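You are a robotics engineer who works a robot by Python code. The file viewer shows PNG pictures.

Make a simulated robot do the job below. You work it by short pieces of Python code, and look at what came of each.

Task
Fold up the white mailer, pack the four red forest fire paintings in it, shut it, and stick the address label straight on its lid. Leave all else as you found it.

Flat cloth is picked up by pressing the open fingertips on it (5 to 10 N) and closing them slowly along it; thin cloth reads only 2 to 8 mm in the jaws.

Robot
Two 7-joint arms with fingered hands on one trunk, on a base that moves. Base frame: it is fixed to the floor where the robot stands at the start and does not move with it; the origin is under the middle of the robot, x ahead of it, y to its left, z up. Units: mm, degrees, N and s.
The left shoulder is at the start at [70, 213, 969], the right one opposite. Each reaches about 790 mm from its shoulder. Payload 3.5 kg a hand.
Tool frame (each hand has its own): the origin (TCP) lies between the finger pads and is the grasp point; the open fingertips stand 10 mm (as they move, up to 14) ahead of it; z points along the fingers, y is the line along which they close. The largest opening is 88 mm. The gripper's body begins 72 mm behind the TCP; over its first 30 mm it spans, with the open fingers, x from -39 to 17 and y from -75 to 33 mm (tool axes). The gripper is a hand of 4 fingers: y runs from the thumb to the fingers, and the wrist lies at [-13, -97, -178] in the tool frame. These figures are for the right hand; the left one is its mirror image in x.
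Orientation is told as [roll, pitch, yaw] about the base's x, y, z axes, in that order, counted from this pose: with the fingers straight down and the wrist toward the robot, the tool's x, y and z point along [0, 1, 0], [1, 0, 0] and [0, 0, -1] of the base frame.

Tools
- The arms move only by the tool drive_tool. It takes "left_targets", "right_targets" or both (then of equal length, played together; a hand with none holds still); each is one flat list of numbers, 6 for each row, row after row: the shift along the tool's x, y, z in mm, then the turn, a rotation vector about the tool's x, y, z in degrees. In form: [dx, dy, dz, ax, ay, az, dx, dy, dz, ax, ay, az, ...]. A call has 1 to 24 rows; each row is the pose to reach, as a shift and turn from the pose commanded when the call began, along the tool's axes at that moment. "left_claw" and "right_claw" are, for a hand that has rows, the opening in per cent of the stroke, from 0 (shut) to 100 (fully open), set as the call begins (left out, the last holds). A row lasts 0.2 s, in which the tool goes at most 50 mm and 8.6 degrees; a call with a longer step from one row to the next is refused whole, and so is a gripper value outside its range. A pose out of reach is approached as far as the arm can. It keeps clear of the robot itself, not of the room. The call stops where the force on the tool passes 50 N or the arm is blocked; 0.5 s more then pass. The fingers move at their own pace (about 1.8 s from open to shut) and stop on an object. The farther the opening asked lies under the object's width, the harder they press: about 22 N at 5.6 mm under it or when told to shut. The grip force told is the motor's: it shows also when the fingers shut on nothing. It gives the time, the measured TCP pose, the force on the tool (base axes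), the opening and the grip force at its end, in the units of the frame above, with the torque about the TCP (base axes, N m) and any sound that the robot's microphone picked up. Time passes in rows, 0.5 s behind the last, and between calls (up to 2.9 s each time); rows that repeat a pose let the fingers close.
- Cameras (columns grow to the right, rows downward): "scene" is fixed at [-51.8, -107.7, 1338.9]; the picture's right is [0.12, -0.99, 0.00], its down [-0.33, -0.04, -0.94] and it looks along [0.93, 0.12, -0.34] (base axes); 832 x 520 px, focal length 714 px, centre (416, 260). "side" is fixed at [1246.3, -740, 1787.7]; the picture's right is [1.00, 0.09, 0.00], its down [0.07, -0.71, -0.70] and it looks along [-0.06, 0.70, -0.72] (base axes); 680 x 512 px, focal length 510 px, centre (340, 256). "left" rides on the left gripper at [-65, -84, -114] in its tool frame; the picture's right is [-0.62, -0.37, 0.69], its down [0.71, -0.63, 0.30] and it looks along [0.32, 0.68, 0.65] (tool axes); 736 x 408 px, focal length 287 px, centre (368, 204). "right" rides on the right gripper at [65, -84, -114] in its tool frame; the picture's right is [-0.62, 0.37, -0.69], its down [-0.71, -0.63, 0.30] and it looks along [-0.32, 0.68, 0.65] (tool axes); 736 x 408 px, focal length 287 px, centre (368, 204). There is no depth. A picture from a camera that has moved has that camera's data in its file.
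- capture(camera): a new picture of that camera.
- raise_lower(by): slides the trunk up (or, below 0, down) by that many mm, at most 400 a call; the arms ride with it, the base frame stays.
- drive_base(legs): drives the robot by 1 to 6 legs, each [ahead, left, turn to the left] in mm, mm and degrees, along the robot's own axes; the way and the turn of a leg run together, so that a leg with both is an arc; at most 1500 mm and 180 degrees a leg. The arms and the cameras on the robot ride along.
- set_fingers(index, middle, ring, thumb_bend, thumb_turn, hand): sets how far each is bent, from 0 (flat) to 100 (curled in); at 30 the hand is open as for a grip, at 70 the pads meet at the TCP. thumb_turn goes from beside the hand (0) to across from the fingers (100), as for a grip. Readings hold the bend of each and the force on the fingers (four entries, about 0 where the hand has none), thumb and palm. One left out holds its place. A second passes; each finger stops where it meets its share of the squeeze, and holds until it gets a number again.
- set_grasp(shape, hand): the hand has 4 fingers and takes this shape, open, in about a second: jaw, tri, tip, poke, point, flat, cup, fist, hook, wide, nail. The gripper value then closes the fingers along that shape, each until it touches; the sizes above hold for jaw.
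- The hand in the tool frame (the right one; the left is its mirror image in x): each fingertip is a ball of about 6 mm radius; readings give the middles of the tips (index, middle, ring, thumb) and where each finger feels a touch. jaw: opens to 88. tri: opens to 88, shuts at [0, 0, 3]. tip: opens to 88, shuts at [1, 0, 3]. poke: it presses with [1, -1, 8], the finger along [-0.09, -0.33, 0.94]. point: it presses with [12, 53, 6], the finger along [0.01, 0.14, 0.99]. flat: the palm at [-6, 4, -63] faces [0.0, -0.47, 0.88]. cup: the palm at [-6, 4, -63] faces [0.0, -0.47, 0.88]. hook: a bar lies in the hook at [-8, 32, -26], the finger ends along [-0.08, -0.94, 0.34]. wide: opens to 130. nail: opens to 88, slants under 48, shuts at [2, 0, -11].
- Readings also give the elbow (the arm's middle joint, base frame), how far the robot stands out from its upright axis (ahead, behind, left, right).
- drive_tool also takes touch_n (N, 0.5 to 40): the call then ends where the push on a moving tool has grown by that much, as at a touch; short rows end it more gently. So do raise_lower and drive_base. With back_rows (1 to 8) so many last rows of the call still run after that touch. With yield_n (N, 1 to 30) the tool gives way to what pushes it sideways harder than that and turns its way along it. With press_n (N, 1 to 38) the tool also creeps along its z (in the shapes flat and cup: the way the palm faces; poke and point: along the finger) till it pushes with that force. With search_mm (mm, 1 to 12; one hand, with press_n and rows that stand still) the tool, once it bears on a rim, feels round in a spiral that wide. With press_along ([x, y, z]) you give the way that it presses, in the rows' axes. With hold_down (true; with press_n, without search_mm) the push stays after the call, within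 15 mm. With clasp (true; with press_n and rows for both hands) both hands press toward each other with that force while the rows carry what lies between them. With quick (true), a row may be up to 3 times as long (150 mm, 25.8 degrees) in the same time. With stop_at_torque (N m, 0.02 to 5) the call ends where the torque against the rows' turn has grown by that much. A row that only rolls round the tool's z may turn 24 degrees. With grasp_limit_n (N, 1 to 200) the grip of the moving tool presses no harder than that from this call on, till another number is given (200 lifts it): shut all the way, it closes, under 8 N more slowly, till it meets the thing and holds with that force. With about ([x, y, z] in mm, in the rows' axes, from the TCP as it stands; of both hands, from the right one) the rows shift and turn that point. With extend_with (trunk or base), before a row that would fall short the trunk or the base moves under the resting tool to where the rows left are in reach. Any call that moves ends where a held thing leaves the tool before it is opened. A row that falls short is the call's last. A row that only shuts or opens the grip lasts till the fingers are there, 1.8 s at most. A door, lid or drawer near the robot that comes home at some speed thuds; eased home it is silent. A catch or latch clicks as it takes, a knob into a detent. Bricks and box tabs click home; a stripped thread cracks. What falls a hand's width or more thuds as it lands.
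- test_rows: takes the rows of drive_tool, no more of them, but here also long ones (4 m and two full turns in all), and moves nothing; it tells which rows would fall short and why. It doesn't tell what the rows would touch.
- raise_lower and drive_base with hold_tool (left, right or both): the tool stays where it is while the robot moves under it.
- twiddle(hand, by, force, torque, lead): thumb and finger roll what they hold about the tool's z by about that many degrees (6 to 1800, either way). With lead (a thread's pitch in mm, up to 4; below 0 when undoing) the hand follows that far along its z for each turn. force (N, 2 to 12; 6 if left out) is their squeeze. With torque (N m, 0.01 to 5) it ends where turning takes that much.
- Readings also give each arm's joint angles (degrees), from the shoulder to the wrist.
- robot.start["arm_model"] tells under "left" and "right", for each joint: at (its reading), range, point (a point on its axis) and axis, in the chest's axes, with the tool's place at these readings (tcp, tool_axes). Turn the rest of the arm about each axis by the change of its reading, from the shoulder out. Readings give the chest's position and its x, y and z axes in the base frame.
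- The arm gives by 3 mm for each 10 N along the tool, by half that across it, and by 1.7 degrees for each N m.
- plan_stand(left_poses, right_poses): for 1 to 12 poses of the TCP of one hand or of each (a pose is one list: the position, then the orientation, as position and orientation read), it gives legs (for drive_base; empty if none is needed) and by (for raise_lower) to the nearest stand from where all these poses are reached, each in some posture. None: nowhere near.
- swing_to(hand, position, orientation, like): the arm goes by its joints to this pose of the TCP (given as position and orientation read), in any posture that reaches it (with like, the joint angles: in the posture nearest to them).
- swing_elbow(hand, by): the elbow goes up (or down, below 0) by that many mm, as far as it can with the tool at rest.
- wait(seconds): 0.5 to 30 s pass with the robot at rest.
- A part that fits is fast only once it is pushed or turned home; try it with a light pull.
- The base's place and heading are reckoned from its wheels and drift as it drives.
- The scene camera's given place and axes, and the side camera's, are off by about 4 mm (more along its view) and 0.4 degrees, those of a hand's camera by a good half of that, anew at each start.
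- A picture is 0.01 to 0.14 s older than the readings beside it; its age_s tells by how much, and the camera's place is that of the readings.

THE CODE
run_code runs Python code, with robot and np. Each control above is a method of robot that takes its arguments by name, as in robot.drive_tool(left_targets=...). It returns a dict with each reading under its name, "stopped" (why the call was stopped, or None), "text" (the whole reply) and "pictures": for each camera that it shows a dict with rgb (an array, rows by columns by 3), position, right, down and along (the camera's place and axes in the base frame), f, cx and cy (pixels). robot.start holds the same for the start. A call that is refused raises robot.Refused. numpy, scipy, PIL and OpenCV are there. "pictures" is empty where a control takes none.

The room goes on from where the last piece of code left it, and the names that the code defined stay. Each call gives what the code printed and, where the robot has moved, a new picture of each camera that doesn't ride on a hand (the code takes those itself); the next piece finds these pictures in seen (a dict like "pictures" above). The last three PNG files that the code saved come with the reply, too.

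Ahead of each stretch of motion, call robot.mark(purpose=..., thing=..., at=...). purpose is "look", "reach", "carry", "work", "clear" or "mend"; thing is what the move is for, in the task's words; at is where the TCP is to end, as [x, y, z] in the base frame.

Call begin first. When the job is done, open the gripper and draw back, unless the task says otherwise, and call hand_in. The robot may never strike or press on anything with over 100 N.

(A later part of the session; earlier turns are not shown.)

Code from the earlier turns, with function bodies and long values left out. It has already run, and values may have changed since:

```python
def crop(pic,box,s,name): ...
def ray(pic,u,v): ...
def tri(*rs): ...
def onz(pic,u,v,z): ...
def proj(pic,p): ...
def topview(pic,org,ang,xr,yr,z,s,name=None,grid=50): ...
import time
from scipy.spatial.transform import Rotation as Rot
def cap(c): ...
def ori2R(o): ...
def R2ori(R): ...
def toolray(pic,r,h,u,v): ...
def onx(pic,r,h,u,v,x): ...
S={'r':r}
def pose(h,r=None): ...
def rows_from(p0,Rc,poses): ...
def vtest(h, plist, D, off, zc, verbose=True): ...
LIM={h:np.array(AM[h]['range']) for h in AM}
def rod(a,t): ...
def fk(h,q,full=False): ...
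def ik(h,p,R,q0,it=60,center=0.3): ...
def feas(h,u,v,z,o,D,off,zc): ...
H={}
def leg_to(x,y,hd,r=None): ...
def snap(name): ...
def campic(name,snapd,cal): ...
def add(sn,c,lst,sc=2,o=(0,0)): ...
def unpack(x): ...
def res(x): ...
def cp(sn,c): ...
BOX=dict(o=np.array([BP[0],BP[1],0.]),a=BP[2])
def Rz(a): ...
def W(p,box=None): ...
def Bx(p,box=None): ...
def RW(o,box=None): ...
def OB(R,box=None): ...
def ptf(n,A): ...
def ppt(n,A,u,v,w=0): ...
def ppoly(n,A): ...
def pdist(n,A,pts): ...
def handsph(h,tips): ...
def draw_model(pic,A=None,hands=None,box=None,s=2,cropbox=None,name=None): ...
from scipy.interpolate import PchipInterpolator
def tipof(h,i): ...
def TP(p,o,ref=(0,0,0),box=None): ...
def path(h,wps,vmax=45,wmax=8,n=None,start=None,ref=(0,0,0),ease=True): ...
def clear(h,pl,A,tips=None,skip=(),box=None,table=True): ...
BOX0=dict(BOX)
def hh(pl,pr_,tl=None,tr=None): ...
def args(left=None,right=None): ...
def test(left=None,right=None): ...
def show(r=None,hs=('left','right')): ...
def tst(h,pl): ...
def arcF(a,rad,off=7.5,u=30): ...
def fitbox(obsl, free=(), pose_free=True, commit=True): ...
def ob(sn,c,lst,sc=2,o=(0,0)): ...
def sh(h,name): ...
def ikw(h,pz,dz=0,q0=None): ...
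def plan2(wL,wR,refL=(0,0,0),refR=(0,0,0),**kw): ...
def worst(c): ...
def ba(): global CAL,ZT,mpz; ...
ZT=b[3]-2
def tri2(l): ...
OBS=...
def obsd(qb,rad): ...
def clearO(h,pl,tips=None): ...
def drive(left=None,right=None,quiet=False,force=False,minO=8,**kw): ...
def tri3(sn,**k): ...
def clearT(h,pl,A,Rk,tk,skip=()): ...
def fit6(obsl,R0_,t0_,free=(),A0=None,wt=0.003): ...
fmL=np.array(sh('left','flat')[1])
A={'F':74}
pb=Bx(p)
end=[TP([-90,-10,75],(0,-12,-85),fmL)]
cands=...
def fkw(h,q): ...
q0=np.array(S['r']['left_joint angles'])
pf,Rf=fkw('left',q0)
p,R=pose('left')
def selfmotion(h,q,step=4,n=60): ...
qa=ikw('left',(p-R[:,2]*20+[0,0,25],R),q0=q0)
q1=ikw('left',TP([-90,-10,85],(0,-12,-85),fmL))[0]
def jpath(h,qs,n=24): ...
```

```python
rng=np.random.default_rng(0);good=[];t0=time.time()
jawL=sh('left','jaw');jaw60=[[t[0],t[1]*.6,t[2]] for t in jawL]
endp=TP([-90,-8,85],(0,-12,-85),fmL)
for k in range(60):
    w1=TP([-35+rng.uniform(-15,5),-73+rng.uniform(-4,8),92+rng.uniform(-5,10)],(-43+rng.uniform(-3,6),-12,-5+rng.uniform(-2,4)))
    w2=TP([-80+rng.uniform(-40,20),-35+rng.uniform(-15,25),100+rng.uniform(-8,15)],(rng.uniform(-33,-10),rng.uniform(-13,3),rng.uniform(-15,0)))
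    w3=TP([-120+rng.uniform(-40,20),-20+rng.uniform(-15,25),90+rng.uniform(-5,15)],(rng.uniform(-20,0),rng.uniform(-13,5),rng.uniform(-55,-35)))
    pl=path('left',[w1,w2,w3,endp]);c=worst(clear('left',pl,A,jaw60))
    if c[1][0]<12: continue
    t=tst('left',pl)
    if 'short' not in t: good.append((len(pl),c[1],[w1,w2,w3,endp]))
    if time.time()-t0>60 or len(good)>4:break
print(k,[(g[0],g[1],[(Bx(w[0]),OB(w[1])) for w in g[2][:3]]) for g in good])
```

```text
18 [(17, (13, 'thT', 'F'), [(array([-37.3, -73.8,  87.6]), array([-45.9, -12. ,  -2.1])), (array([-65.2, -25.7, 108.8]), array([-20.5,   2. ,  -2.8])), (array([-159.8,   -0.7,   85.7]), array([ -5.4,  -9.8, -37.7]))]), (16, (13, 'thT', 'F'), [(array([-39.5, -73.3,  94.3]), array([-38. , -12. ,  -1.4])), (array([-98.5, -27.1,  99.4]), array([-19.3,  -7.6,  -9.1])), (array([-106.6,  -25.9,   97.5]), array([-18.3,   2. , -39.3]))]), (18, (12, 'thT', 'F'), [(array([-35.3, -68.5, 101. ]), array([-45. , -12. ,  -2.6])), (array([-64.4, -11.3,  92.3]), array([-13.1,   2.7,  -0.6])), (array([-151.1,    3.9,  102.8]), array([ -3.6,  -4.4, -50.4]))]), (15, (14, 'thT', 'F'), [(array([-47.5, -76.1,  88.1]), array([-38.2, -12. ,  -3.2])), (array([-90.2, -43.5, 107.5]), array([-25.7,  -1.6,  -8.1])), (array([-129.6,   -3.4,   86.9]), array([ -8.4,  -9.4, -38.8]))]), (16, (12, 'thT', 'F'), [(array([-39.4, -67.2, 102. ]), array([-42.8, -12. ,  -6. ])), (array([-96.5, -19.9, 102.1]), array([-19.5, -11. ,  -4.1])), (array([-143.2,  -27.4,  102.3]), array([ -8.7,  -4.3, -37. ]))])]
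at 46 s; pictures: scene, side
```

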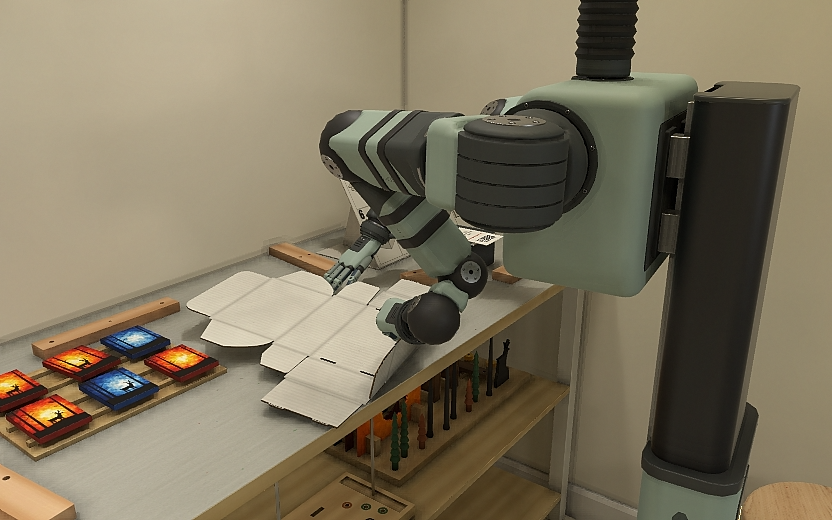

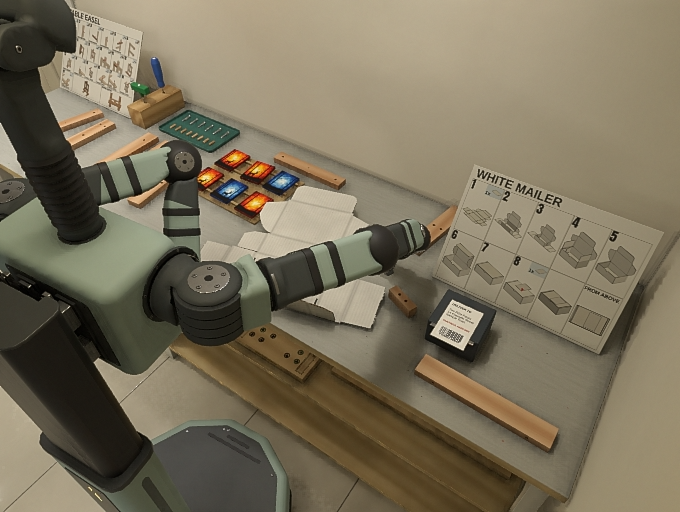

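```python
robot.mark(purpose="reach",thing="white mailer base",at=list(endp[0]))
wL=good[3][2]
r=drive(left=[pose('left')],left_claw=45,force=True)
pl=path('left',wL);r=drive(left=pl)
S['r']=robot.set_grasp(shape='flat',hand='left');show()
s=snap('b7')
draw_model(cp('b7','scene'),A,s=4,cropbox=(170,200,500,440),name='a.png');draw_model(cp('b7','left'),A,name='b.png');draw_model(cp('b7','right'),A,name='c.png')
```

```text
t 48.4 stopped None {}
left tcp [-23.1 -76.7  56.5] ori [-44.8 -11.   -7.6] F [ 0.4  0.1 -0.3] w 40.4 ff [0.0, 0.0, 0.0, 0.1, 0.1, 0.1] 
   idx [-14.  -52.4  62.2] th [ -25.3 -102.9   50.4] q [ 92 -22  33 123  79  90  94]
{'left_mean force': [0.01, 0.04, 0.19], 'right_mean force': [0.18, 0.03, -0.63], 'right_touch': [None, None, None, [40.8, 45.7, -43.9]], "left joints allow a turn about the tool's z of": [20.0, -240.0], 'stops so far': 1}
t 52.9 stopped None {}
left tcp [-171.7  -22.6   50.3] ori [ -0.4 -11.9 -85. ] F [-0.8 -0.7  0. ] w 40.6 ff [0.2, 0.0, 0.0, 0.1, 0.0, 0.0] 
   idx [-145.2  -25.    52.2] th [-197.5  -25.2   43.1] q [112  22   5 117 -36  -1 -99]
{'right_touch': [None, [-8.4, 87.0, -29.1], None, None], "left joints allow a turn about the tool's z of": [110.0, -60.0], 'stops so far': 1}
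t 53.8 stopped None {}
left tcp [-172.   -22.9   50.7] ori [ -0.3 -12.  -85.1] F [-0.2  0.   1.1] w 80.7 ff [0.0, 0.1, 0.0, 0.0, 0.0, 0.0] 
   idx [-99.1 -26.1  84.6] th [-132.9  -58.4   97.9] q [112  22   5 117 -36  -1 -99]
right tcp [201.1 146.4  -4.9] ori [-0.2  0.1 64.3] F [-0.5 -0.6 -0.1] w 0.0 ff [0.0, 0.5, 0.0, 0.0, 0.0, 0.0] 
   idx [123.8 172.2  15.1] th [143.3 136.1  34.7] q [  84   33   47   49   11  -44 -112]
{'right_touch': [None, [-8.8, 86.6, -28.8], None, None], 'stops so far': 1}
at 54 s; pictures: scene, side, a.png, b.png, c.png
```

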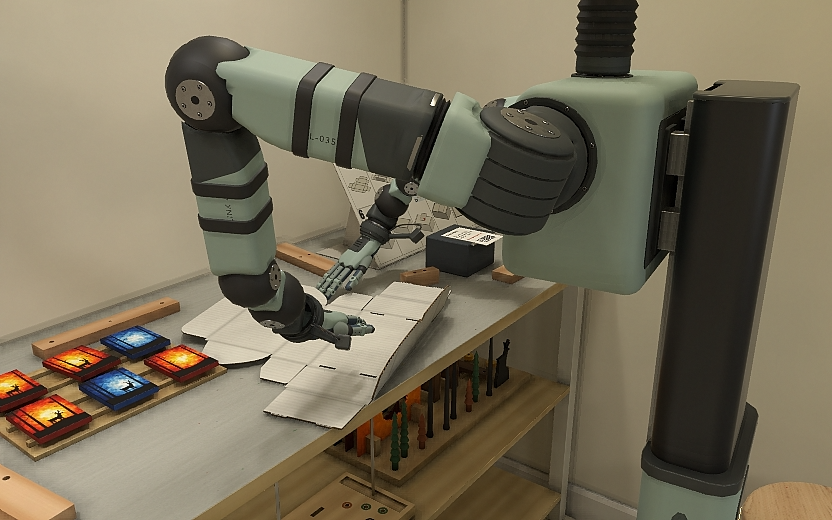

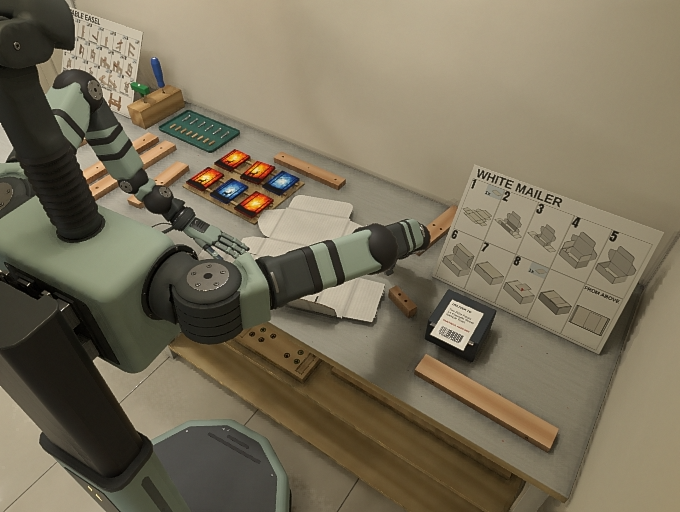

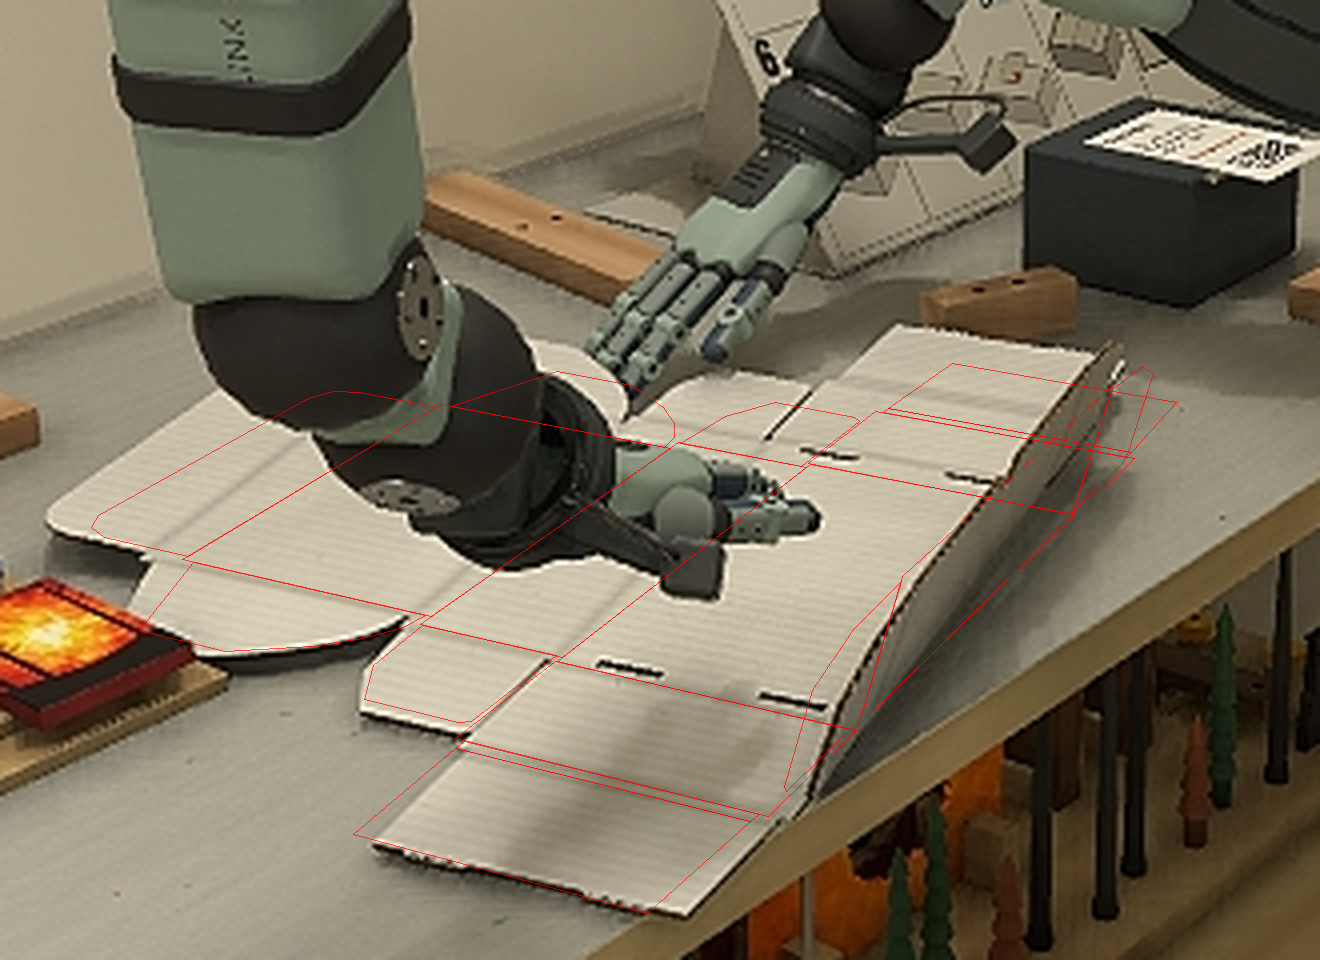

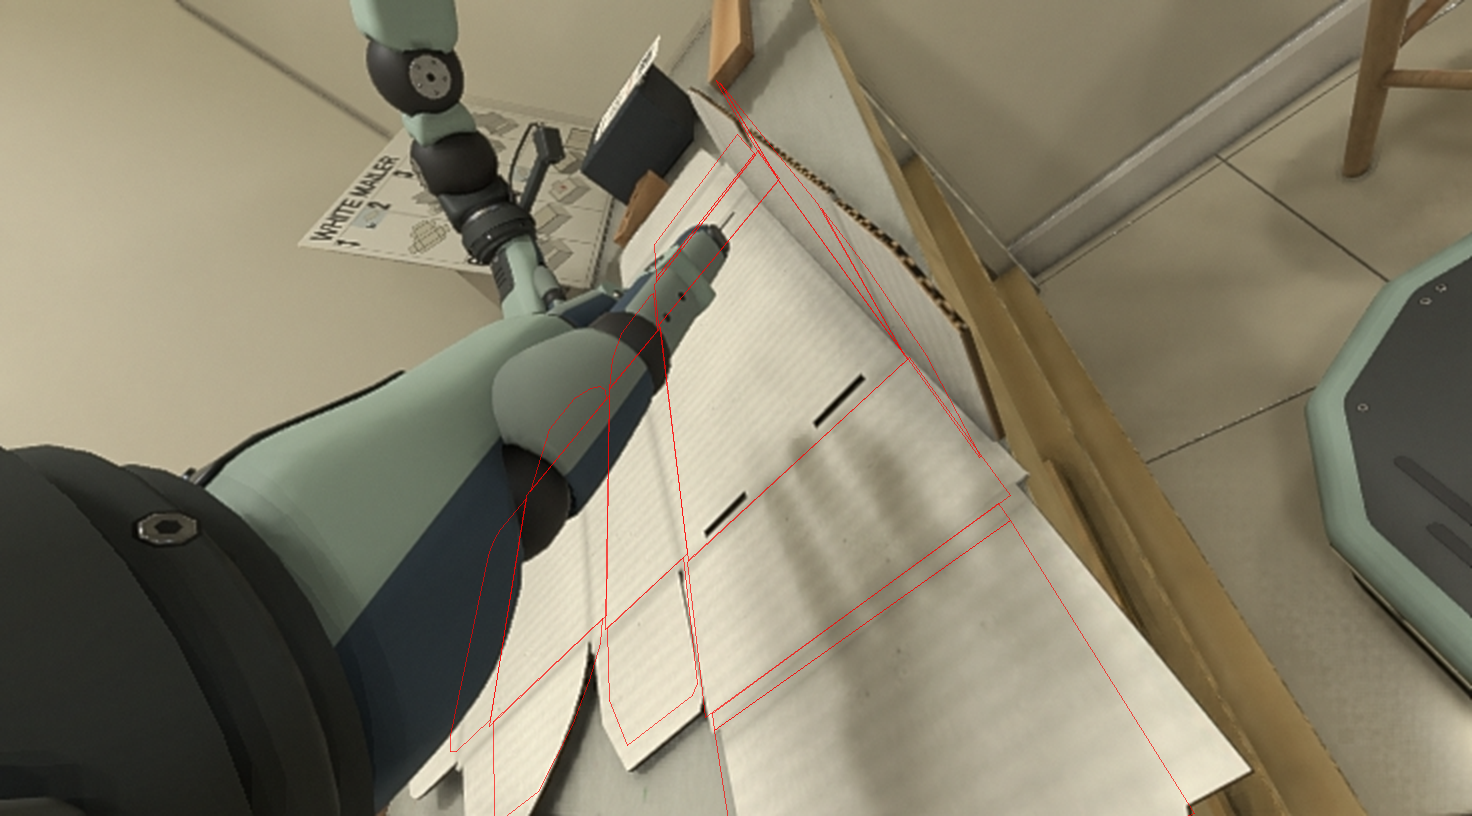

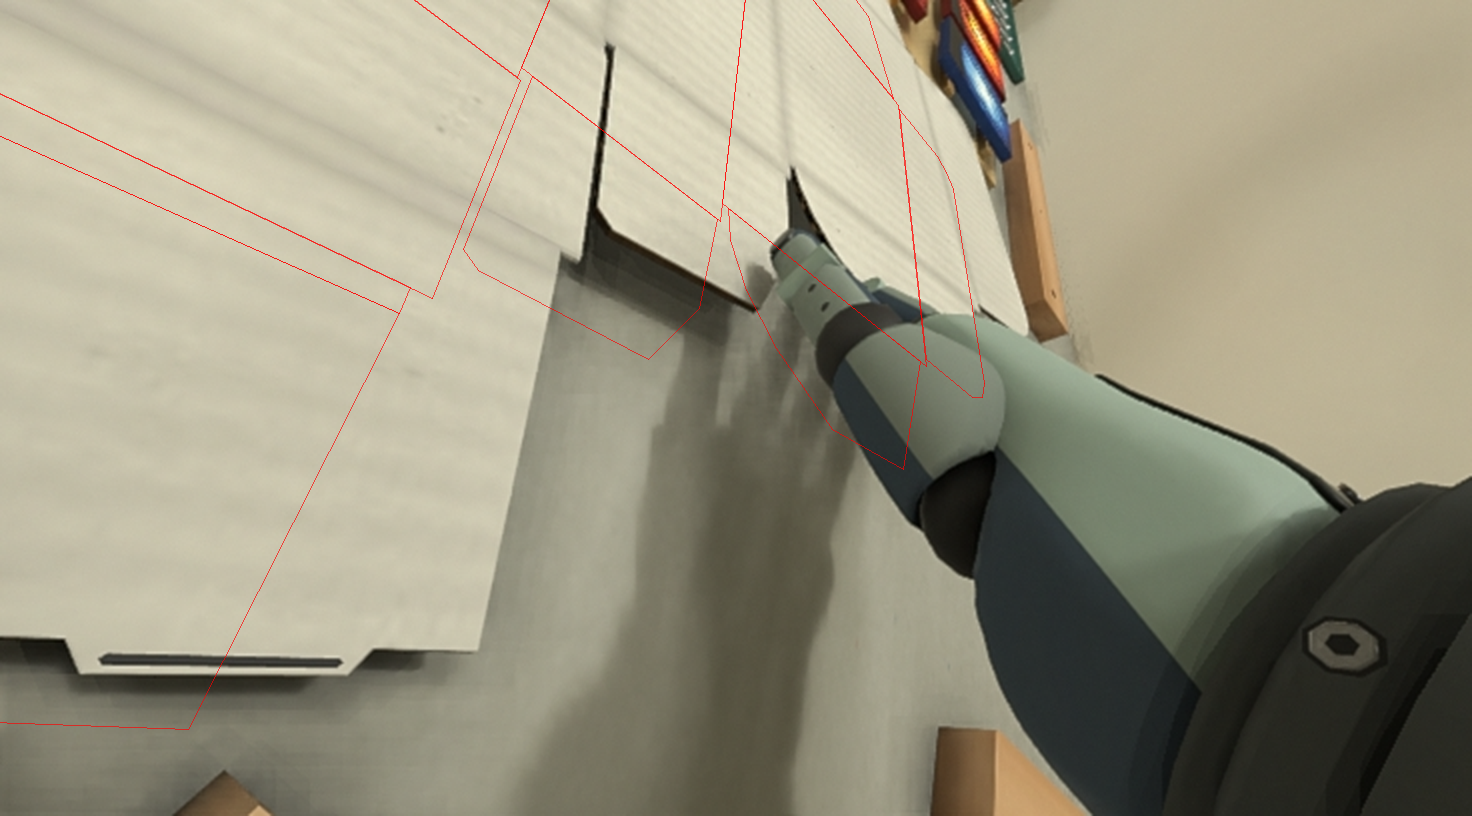

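```python
SC=(170,200)
o7=ob('b7','left',[('il',-252.5,-61,1252,770),('ol',-179,-68,1029,476),('base',-102.5,-48.5,863,378),('base',-102.5,-21.7,816,426),('base',-102.5,21.7,745,495),('base',-102.5,48.5,707,534),('eBl',-168,118,631,769),('lid',-98,138,590,645)])+ob('b7','right',[('eBr',168,118,757,308),('ir',252.5,61,478,650),('lid',98,138,793,168),('or',179,68,582,263),('base',107,69,610,46)])+ob('b7','scene',[('il',-252.5,61,372,847),('il',-252.5,-61,686,912),('eBl',-168,118,361,711),('base',-102.5,48.5,598,664),('base',-102.5,21.7,662,673),('ir',252.5,61,895,325),('base',102.5,48.5,802,451),('base',102.5,21.7,857,457)],4,SC)
R7,t7,a7=fit6(o7,np.eye(3),np.array([0,0,5.]),free=('or','ol','B','eBr'),A0={'F':74})
p,R=pose('right');print([ (Bx(p+R@np.array(t))-t7)@R7 for t in S['r']['right_fingertips']+[S['r']['right_touch'][1]]])
print('in BOX0: left wing',[Bx(W(R7@ppt('wl',a7,*q)+t7),BOX0) for q in((-158,194),(-158,238))],'flap',Bx(W(R7@ppt('ir',a7,255,61)+t7),BOX0))
```

```text
[ 0.9 -2.7  4.5] [-5.4  5.8  8.6] {'or': -0.6, 'ol': 3.0, 'B': 1.1, 'eBr': -0.2} [ 5.7  3.7 -0.7 -2.9  0.6 -0.8  0.4 -0.8  1.1  0.1  0.5  0.5 -0.3  2.3  0.7 -1.7  0.8  2.3  0.   1.7  0.1  0.1 -0.4 -0.8  2.1  1.4 -0.4 -1.5 -0.7
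 -0.1 -0.6 -0.3  0.1 -0.5 -0.8  0.3  0.8 -0.1  0.3 -0.6 -0.   0.1]
[array([142. , 155.8,  -2.7]), array([144.3, 177.1,  -6.7]), array([160.1, 189.5,  -4.5]), array([159.5, 118.5,  16.7]), array([147. , 175.2,   5.4])]
in BOX0: left wing [array([-251.5,  157.5,    7.6]), array([-261. ,  200.4,    9.2])] flap [180.2 116.2  21.2]
at 54 s; pictures: none, as the robot has not moved
```

```python
crop(H['s2']['left'],(385,85,595,285),6,'a.png');crop(H['s2']['scene'],(0,310,240,470),6,'b.png');crop(H['b7']['side'],(230,170,330,250),12,'c.png')
```

```text
at 54 s; pictures: a.png, b.png, c.png
```

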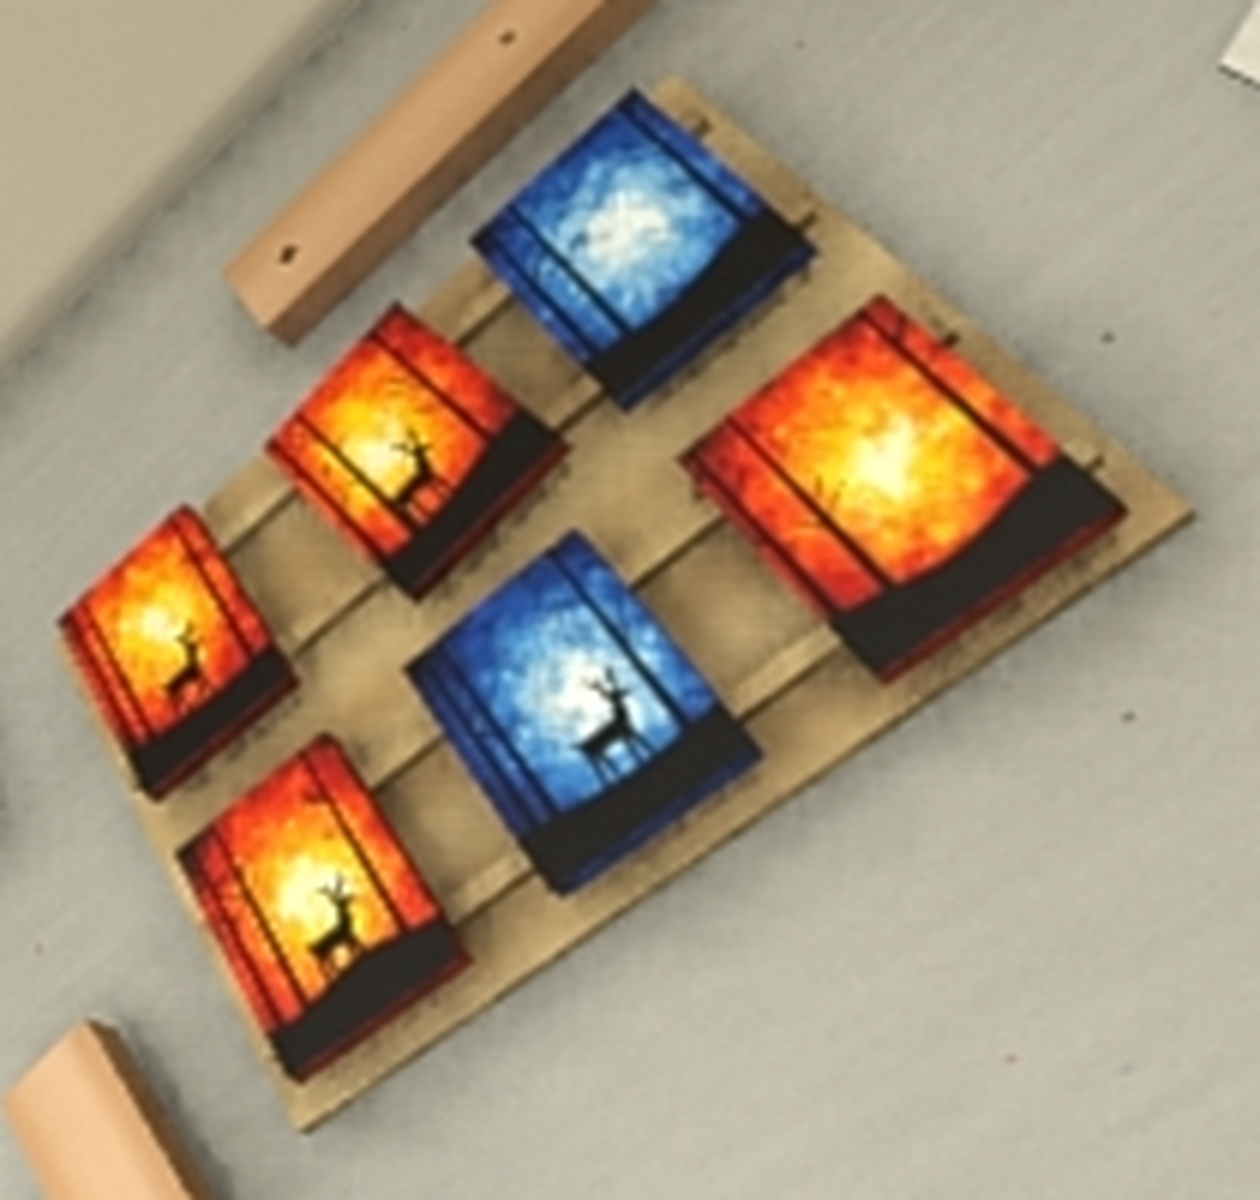

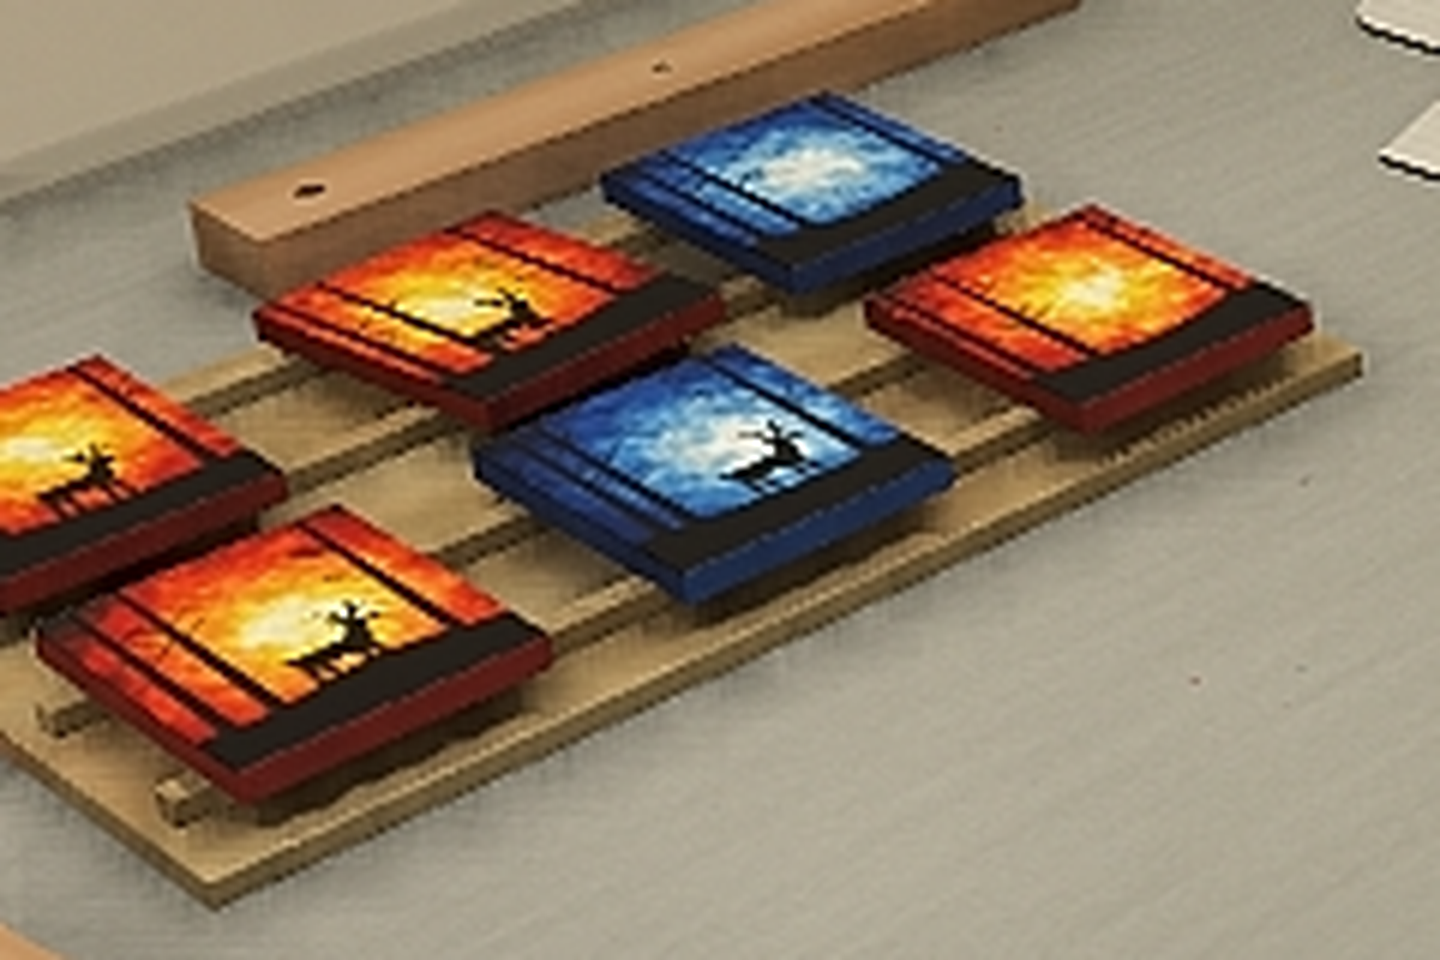

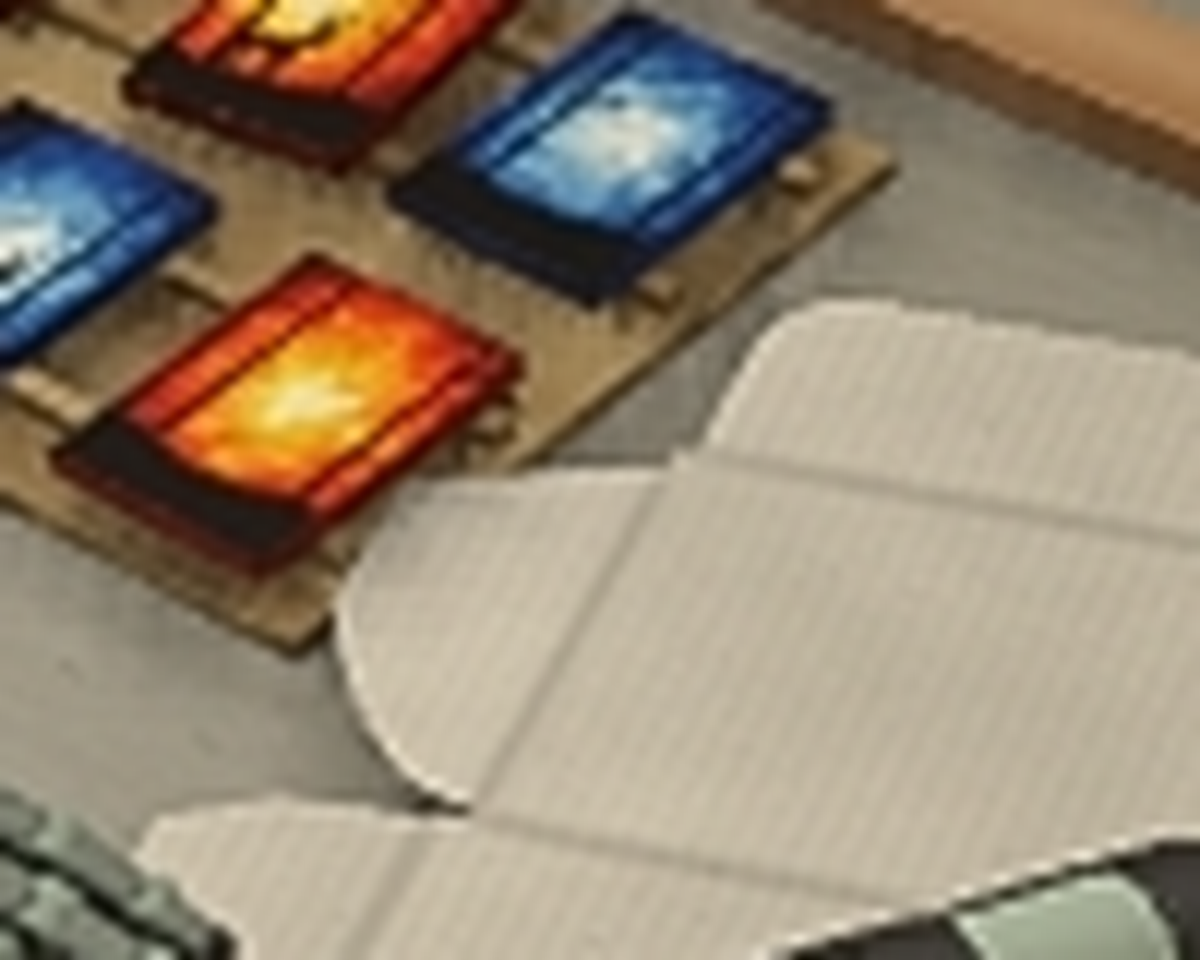

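```python
PL={'P1':[(680,458),(878,295),(1126,505),(880,668)],'P2':[(178,852),(322,733),(465,945),(293,1068)],'P3':[(266,445),(396,302),(568,440),(412,588)],'P4':[(59,622),(183,505),(294,672),(148,790)]}
PS={'P1':[(865,300),(1093,203),(1312,305),(1083,408)],'P2':[(37,630),(338,505),(552,635),(240,772)],'P3':[(255,315),(490,210),(724,295),(487,402)],'P4':[None,(95,355),(286,472),None]}
zs=[]
for k in PL:
    for a,b in zip(PL[k],PS[k]):
        if b: p,e=tri2([('s2','left',385+a[0]/6,85+a[1]/6),('s2','scene',b[0]/6,310+b[1]/6)]);zs.append(p[2]);print(k,Bx(p,BOX0),np.round(e,1))
zp=np.mean(zs);print(zp-ZT)
PAINT={}
for k in PL:
    c=np.array([Bx(onz(cp('s2','left'),385+a[0]/6,85+a[1]/6,zp),BOX0) for a in PL[k]]);e1=(c[1]-c[0]+c[2]-c[3])/2;e2=(c[0]-c[3]+c[1]-c[2])/2
    PAINT[k]=(c.mean(0),np.degrees(np.arctan2(e1[1],e1[0])+np.arctan2(-e2[0],e2[1]))/2);print(k,c.mean(0),np.linalg.norm(e1),np.linalg.norm(e2),PAINT[k][1])
pa=onz(cp('s2','scene'),240/6,310+772/6,zp);print([(dz,(proj(cp('s2','scene'),pa-[0,0,dz])-[0,310])*6) for dz in(8,10,12)])
print('block top',[Bx(onz(cp('b4','right'),x/2,y/2,ZT+29.5),BOX0) for x,y in((480,403),(538,460),(316,708),(217,643))])
```

```text
P1 [-323.4  249.3   22.4] [0.8 0.8]
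P1 [-256.3  241.    25.5] [0.1 0.1]
P1 [-264.1  147.7   23.8] [0.2 0.2]
P1 [-330.5  157.8   21.1] [0.2 0.2]
P2 [-528.6  273.2   21.3] [0.2 0.2]
P2 [-460.9  265.6   23.3] [0.2 0.2]
P2 [-466.6  175.3   20.7] [0.3 0.3]
P2 [-535.8  182.4   20.3] [0. 0.]
P3 [-412.5  378.6   20.5] [0.8 0.8]
P3 [-345.1  378.1   23.2] [0.8 0.8]
P3 [-340.9  283.5   21.9] [0.9 0.9]
P3 [-408.1  285.7   20.3] [0.8 0.8]
P4 [-450.1  385.9   23.4] [0.9 0.9]
P4 [-456.4  294.    21.1] [0.3 0.3]
22.05898440452222
P1 [-293.2  199.4   22.1] 67.44962867761663 93.52671133939226 -5.499383690458293
P2 [-497.8  223.9   22.1] 67.9999928407761 91.49020961099988 -4.512181229796277
P3 [-376.   330.2   22.1] 67.06790475284375 94.2716418302857 1.5066209797196148
P4 [-487.1  343.    22.1] 68.69744544035655 92.02811407170914 -4.950471346528483
[(8, array([246.6, 804.2])), (10, array([248.2, 812.3])), (12, array([249.7, 820.3]))]
block top [array([195. ,  97.8,  29.5]), array([206.4, 119.5,  29.5]), array([277.7,  83.5,  29.5]), array([267.2,  62.4,  29.5])]
at 54 s; pictures: none, as the robot has not moved
```

```python
OBS['block']=[236.6,90.8,-26.3,41,12.5,31];OBS['rack']=[-405,275,-4,160,122,24]
BOX.update(o=W([t7[0],t7[1],0])*[1,1,0],a=BOX['a']+4.5);print(Bx(W([0,0,0]),BOX0),BOX['a']-BOX0['a'])
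oH=(0,-13,-88)
robot.mark(purpose="work",thing="white mailer base",at=list(TP([-64,-6,8],oH,fmL)[0]))
pl=path('left',[TP([-68,-6,40],oH,fmL),TP([-66,-6,18],oH,fmL)],ref=fmL,vmax=30)
print(worst(clear('left',pl,A,sh('left','flat'))))
r=drive(left=pl)
p,R=pose('left');dn=list(R.T@[0,0,-1]);print(r['left_fingertips'])
sft=Rz(BOX0['a'])@np.array([6,-8,0])
r=drive(left=[(p+[0,0,-3],R)]+[(p+[0,0,-5],R)]*4+[(p+[0,0,-5]+sft*k/3,R) for k in(1,2,3,3)],press_n=5,press_along=dn,hold_down=True)
s=snap('b8')
draw_model(cp('b8','scene'),A,s=4,cropbox=(170,200,500,440),name='a.png');crop(s['side'],(230,170,330,250),10,'b.png');draw_model(cp('b8','right'),A,name='c.png')
```

```text
[-55.4   2.    0. ] 12.377973332852608
(3, (10, 'midT', 'base'), [35, 27, 20, 10])
t 55.3 stopped None {}
left tcp [-148.   -19.   -16.5] ori [  0.2 -12.9 -87.8] F [-0.8 -0.8  0.2] w 80.7 ff [0.0, 0.0, 0.1, 0.0, 0.0, 0.0] 
   idx [-73.7 -25.5  20.8] th [-108.4  -51.6   31.8] q [  97   19   10  107  -38    4 -100]
{"left joints allow a turn about the tool's z of": [120.0, -70.0], 'stops so far': 1}
[[-9.3, 80.5, -19.9], [8.5, 91.1, -18.1], [27.4, 82.3, -20.6], [-34.0, 48.2, -38.7]]
t 57.6 stopped None {}
left tcp [-143.5  -28.1  -30.7] ori [  0.2 -13.5 -87.4] F [-2.   1.7  2.7] w 80.7 ff [0.7, 2.7, 0.5, 0.0, 0.0, 0.1] 
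   idx [-69.4 -34.8   9.2] th [-104.2  -60.5   18. ] q [  93   19   10  106  -39    6 -102]
{'left_still pressing with': 5, 'left_touch': [[-10.1, 79.7, -15.8], [9.9, 89.1, -14.9], [28.2, 80.7, -16.3], None], 'right_touch': [None, [-9.0, 86.9, -19.0], [-24.4, 87.3, -20.4], None], "left joints allow a turn about the tool's z of": [120.0, -70.0], 'stops so far': 1}
at 58 s; pictures: scene, side, a.png, b.png, c.png
```

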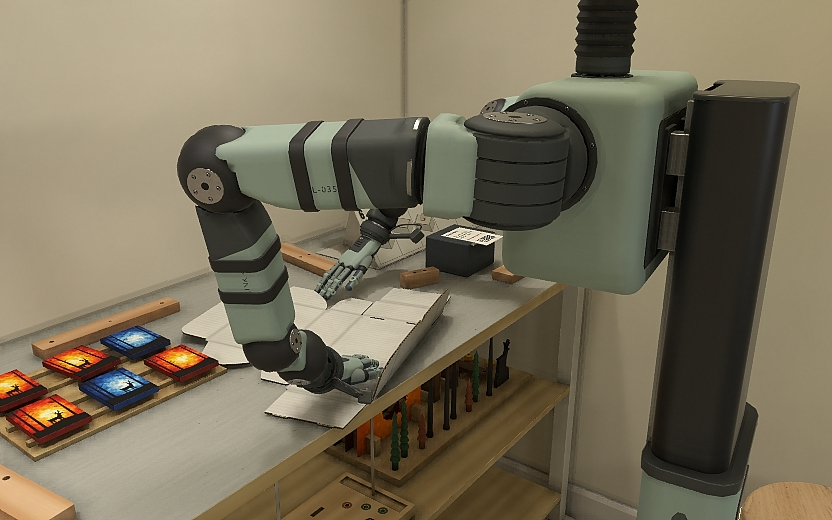

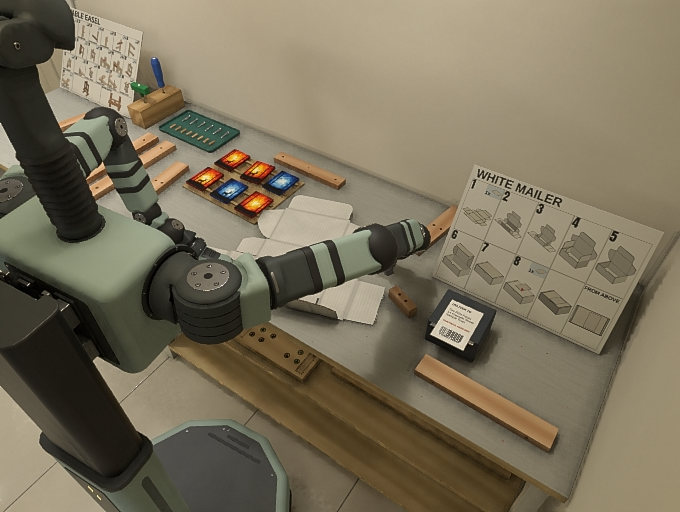

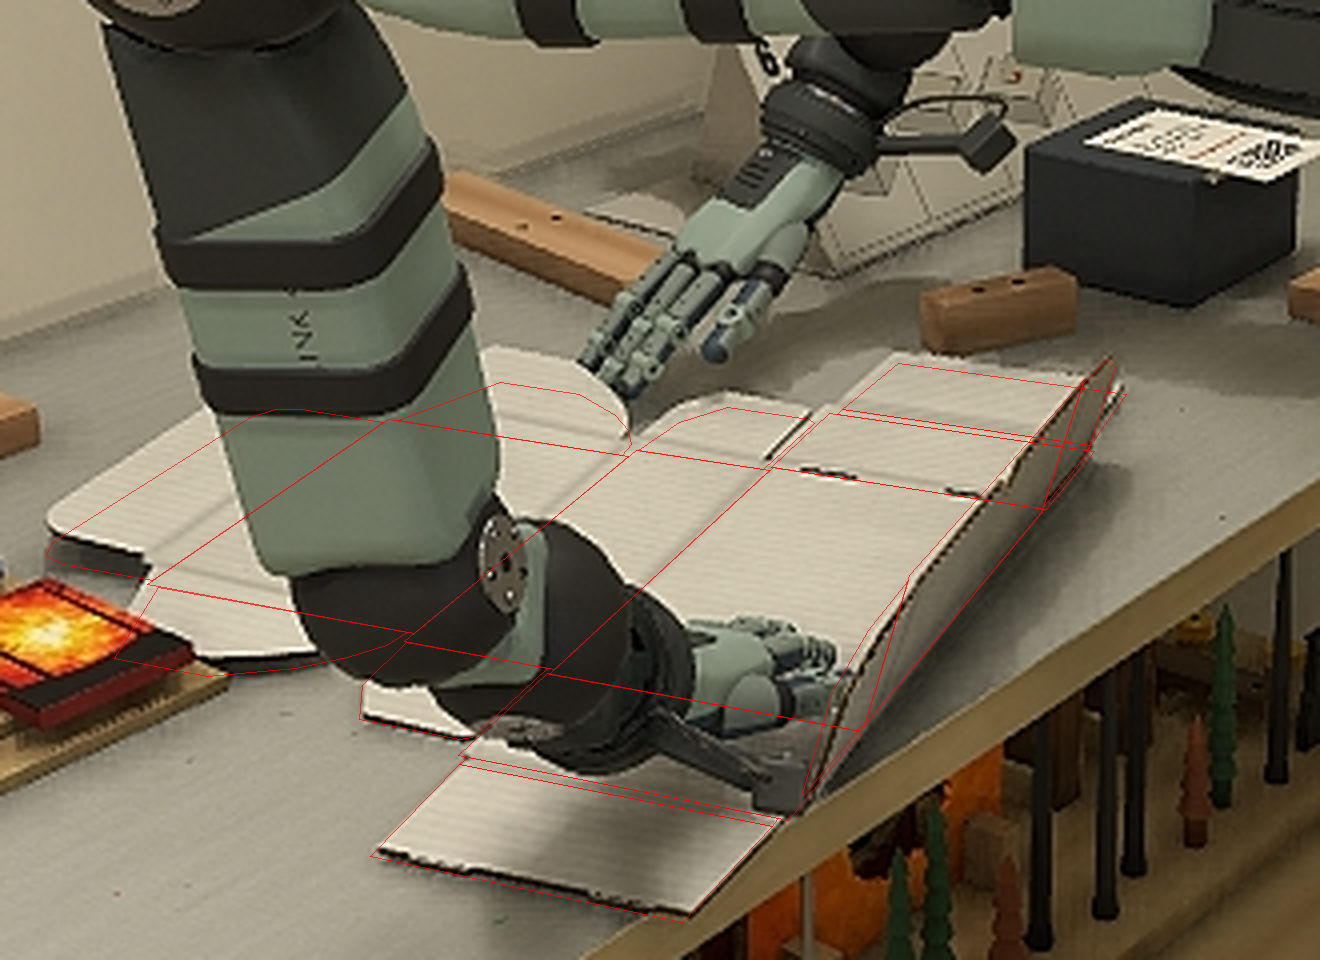

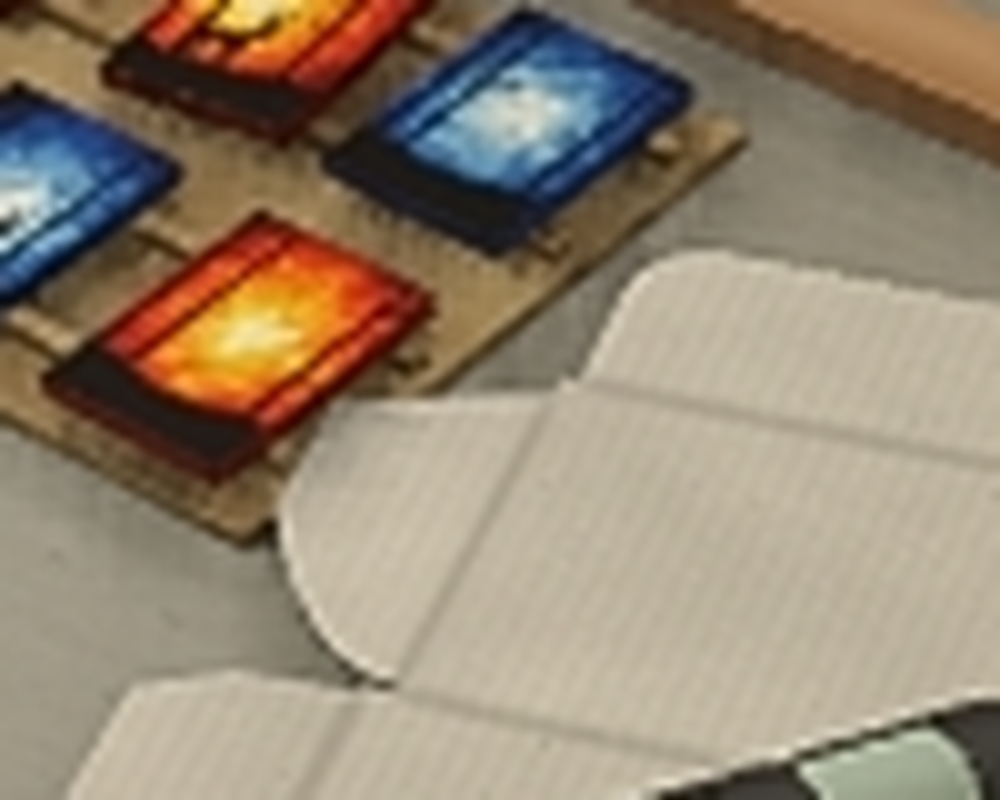

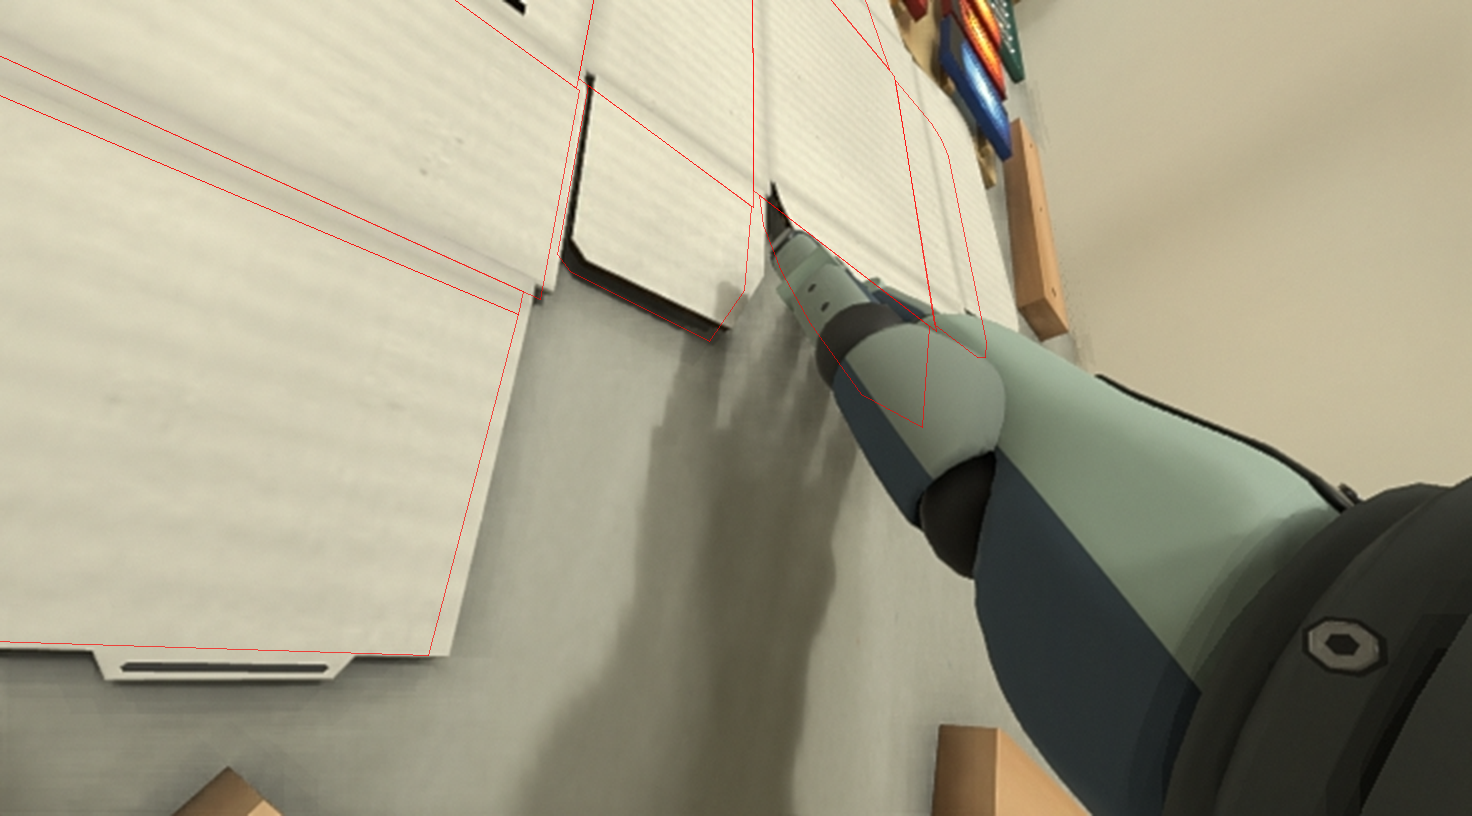

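```python
o8=ob('b8','right',[('eBr',168,118,731,327),('ir',252.5,61,447,655),('lid',98,138,772,184),('or',179,68,556,290),('base',107,69,590,76),('eBr',168,74,584,260)])+ob('b8','scene',[('il',-252.5,61,376,850),('il',-252.5,-61,690,914),('eBl',-168,118,362,714),('ir',252.5,61,893,352),('base',102.5,48.5,801,470),('base',102.5,21.7,857,477),('wr',158,238,493,346),('lid',-97,266,146,550),('lid',98,138,624,436)],4,SC)
A.update(B=4,lid=0)
fitbox(o8,free=('B','lid','wr'))
r=S['r'];p,R=pose('right');Rw,tw=ptf('wr',A)
print([ (Bx(p+R@np.array(t))-tw-[0,0,1])@Rw for t in r['right_fingertips']+[r['right_touch'][1],r['right_touch'][2]]]);print(r['right_finger forces'],r['right_fingertips'],[Bx(p+R@np.array(t)) for t in r['right_fingertips']])
print(Bx(W(ppt('wl',A,-158,238)),BOX0))
crop(H['b8']['scene'],(295,265,365,320),16,'a.png');crop(H['b8']['left'],(150,0,450,250),4,'b.png')
```

```text
box in BOX0 [-56.1   1.6   0. ] 13.0 {'B': np.float64(5.5), 'lid': np.float64(-0.9), 'wr': np.float64(4.9)} res [-2.2  0.9  0.7 -4.1  0.8 -2.1 -2.9  2.5 -0.3  4.  -1.7  3.1 -0.   1.8  0.1  1.9 -0.3 -1.1  0.   2.4  0.   1.8 -0.5  2.1  0.4 -0.  -1.   0.1 -0.5
  1.4]
[array([145.1, 155.3,   1.5]), array([149.4, 174.7,  -7.7]), array([162.5, 187.7,  -3.3]), array([163.1, 119.3,  22.6]), array([149.5, 174.8,  -1.6]), array([157.1, 188.2,  -1.9])]
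[0.1, 1.5, 0.6, 0.0, 0.0, 0.0] [[10.2, 80.8, -20.2], [-9.5, 86.8, -12.9], [-26.8, 82.3, -19.4], [34.2, 47.5, -39.8]] [array([144.8, 154.5,  14.8]), array([149.8, 174.5,   7.5]), array([162.6, 187. ,  14.1]), array([161. , 116.7,  34.4])]
[-263.5  197.3   15.9]
at 58 s; pictures: a.png, b.png
```

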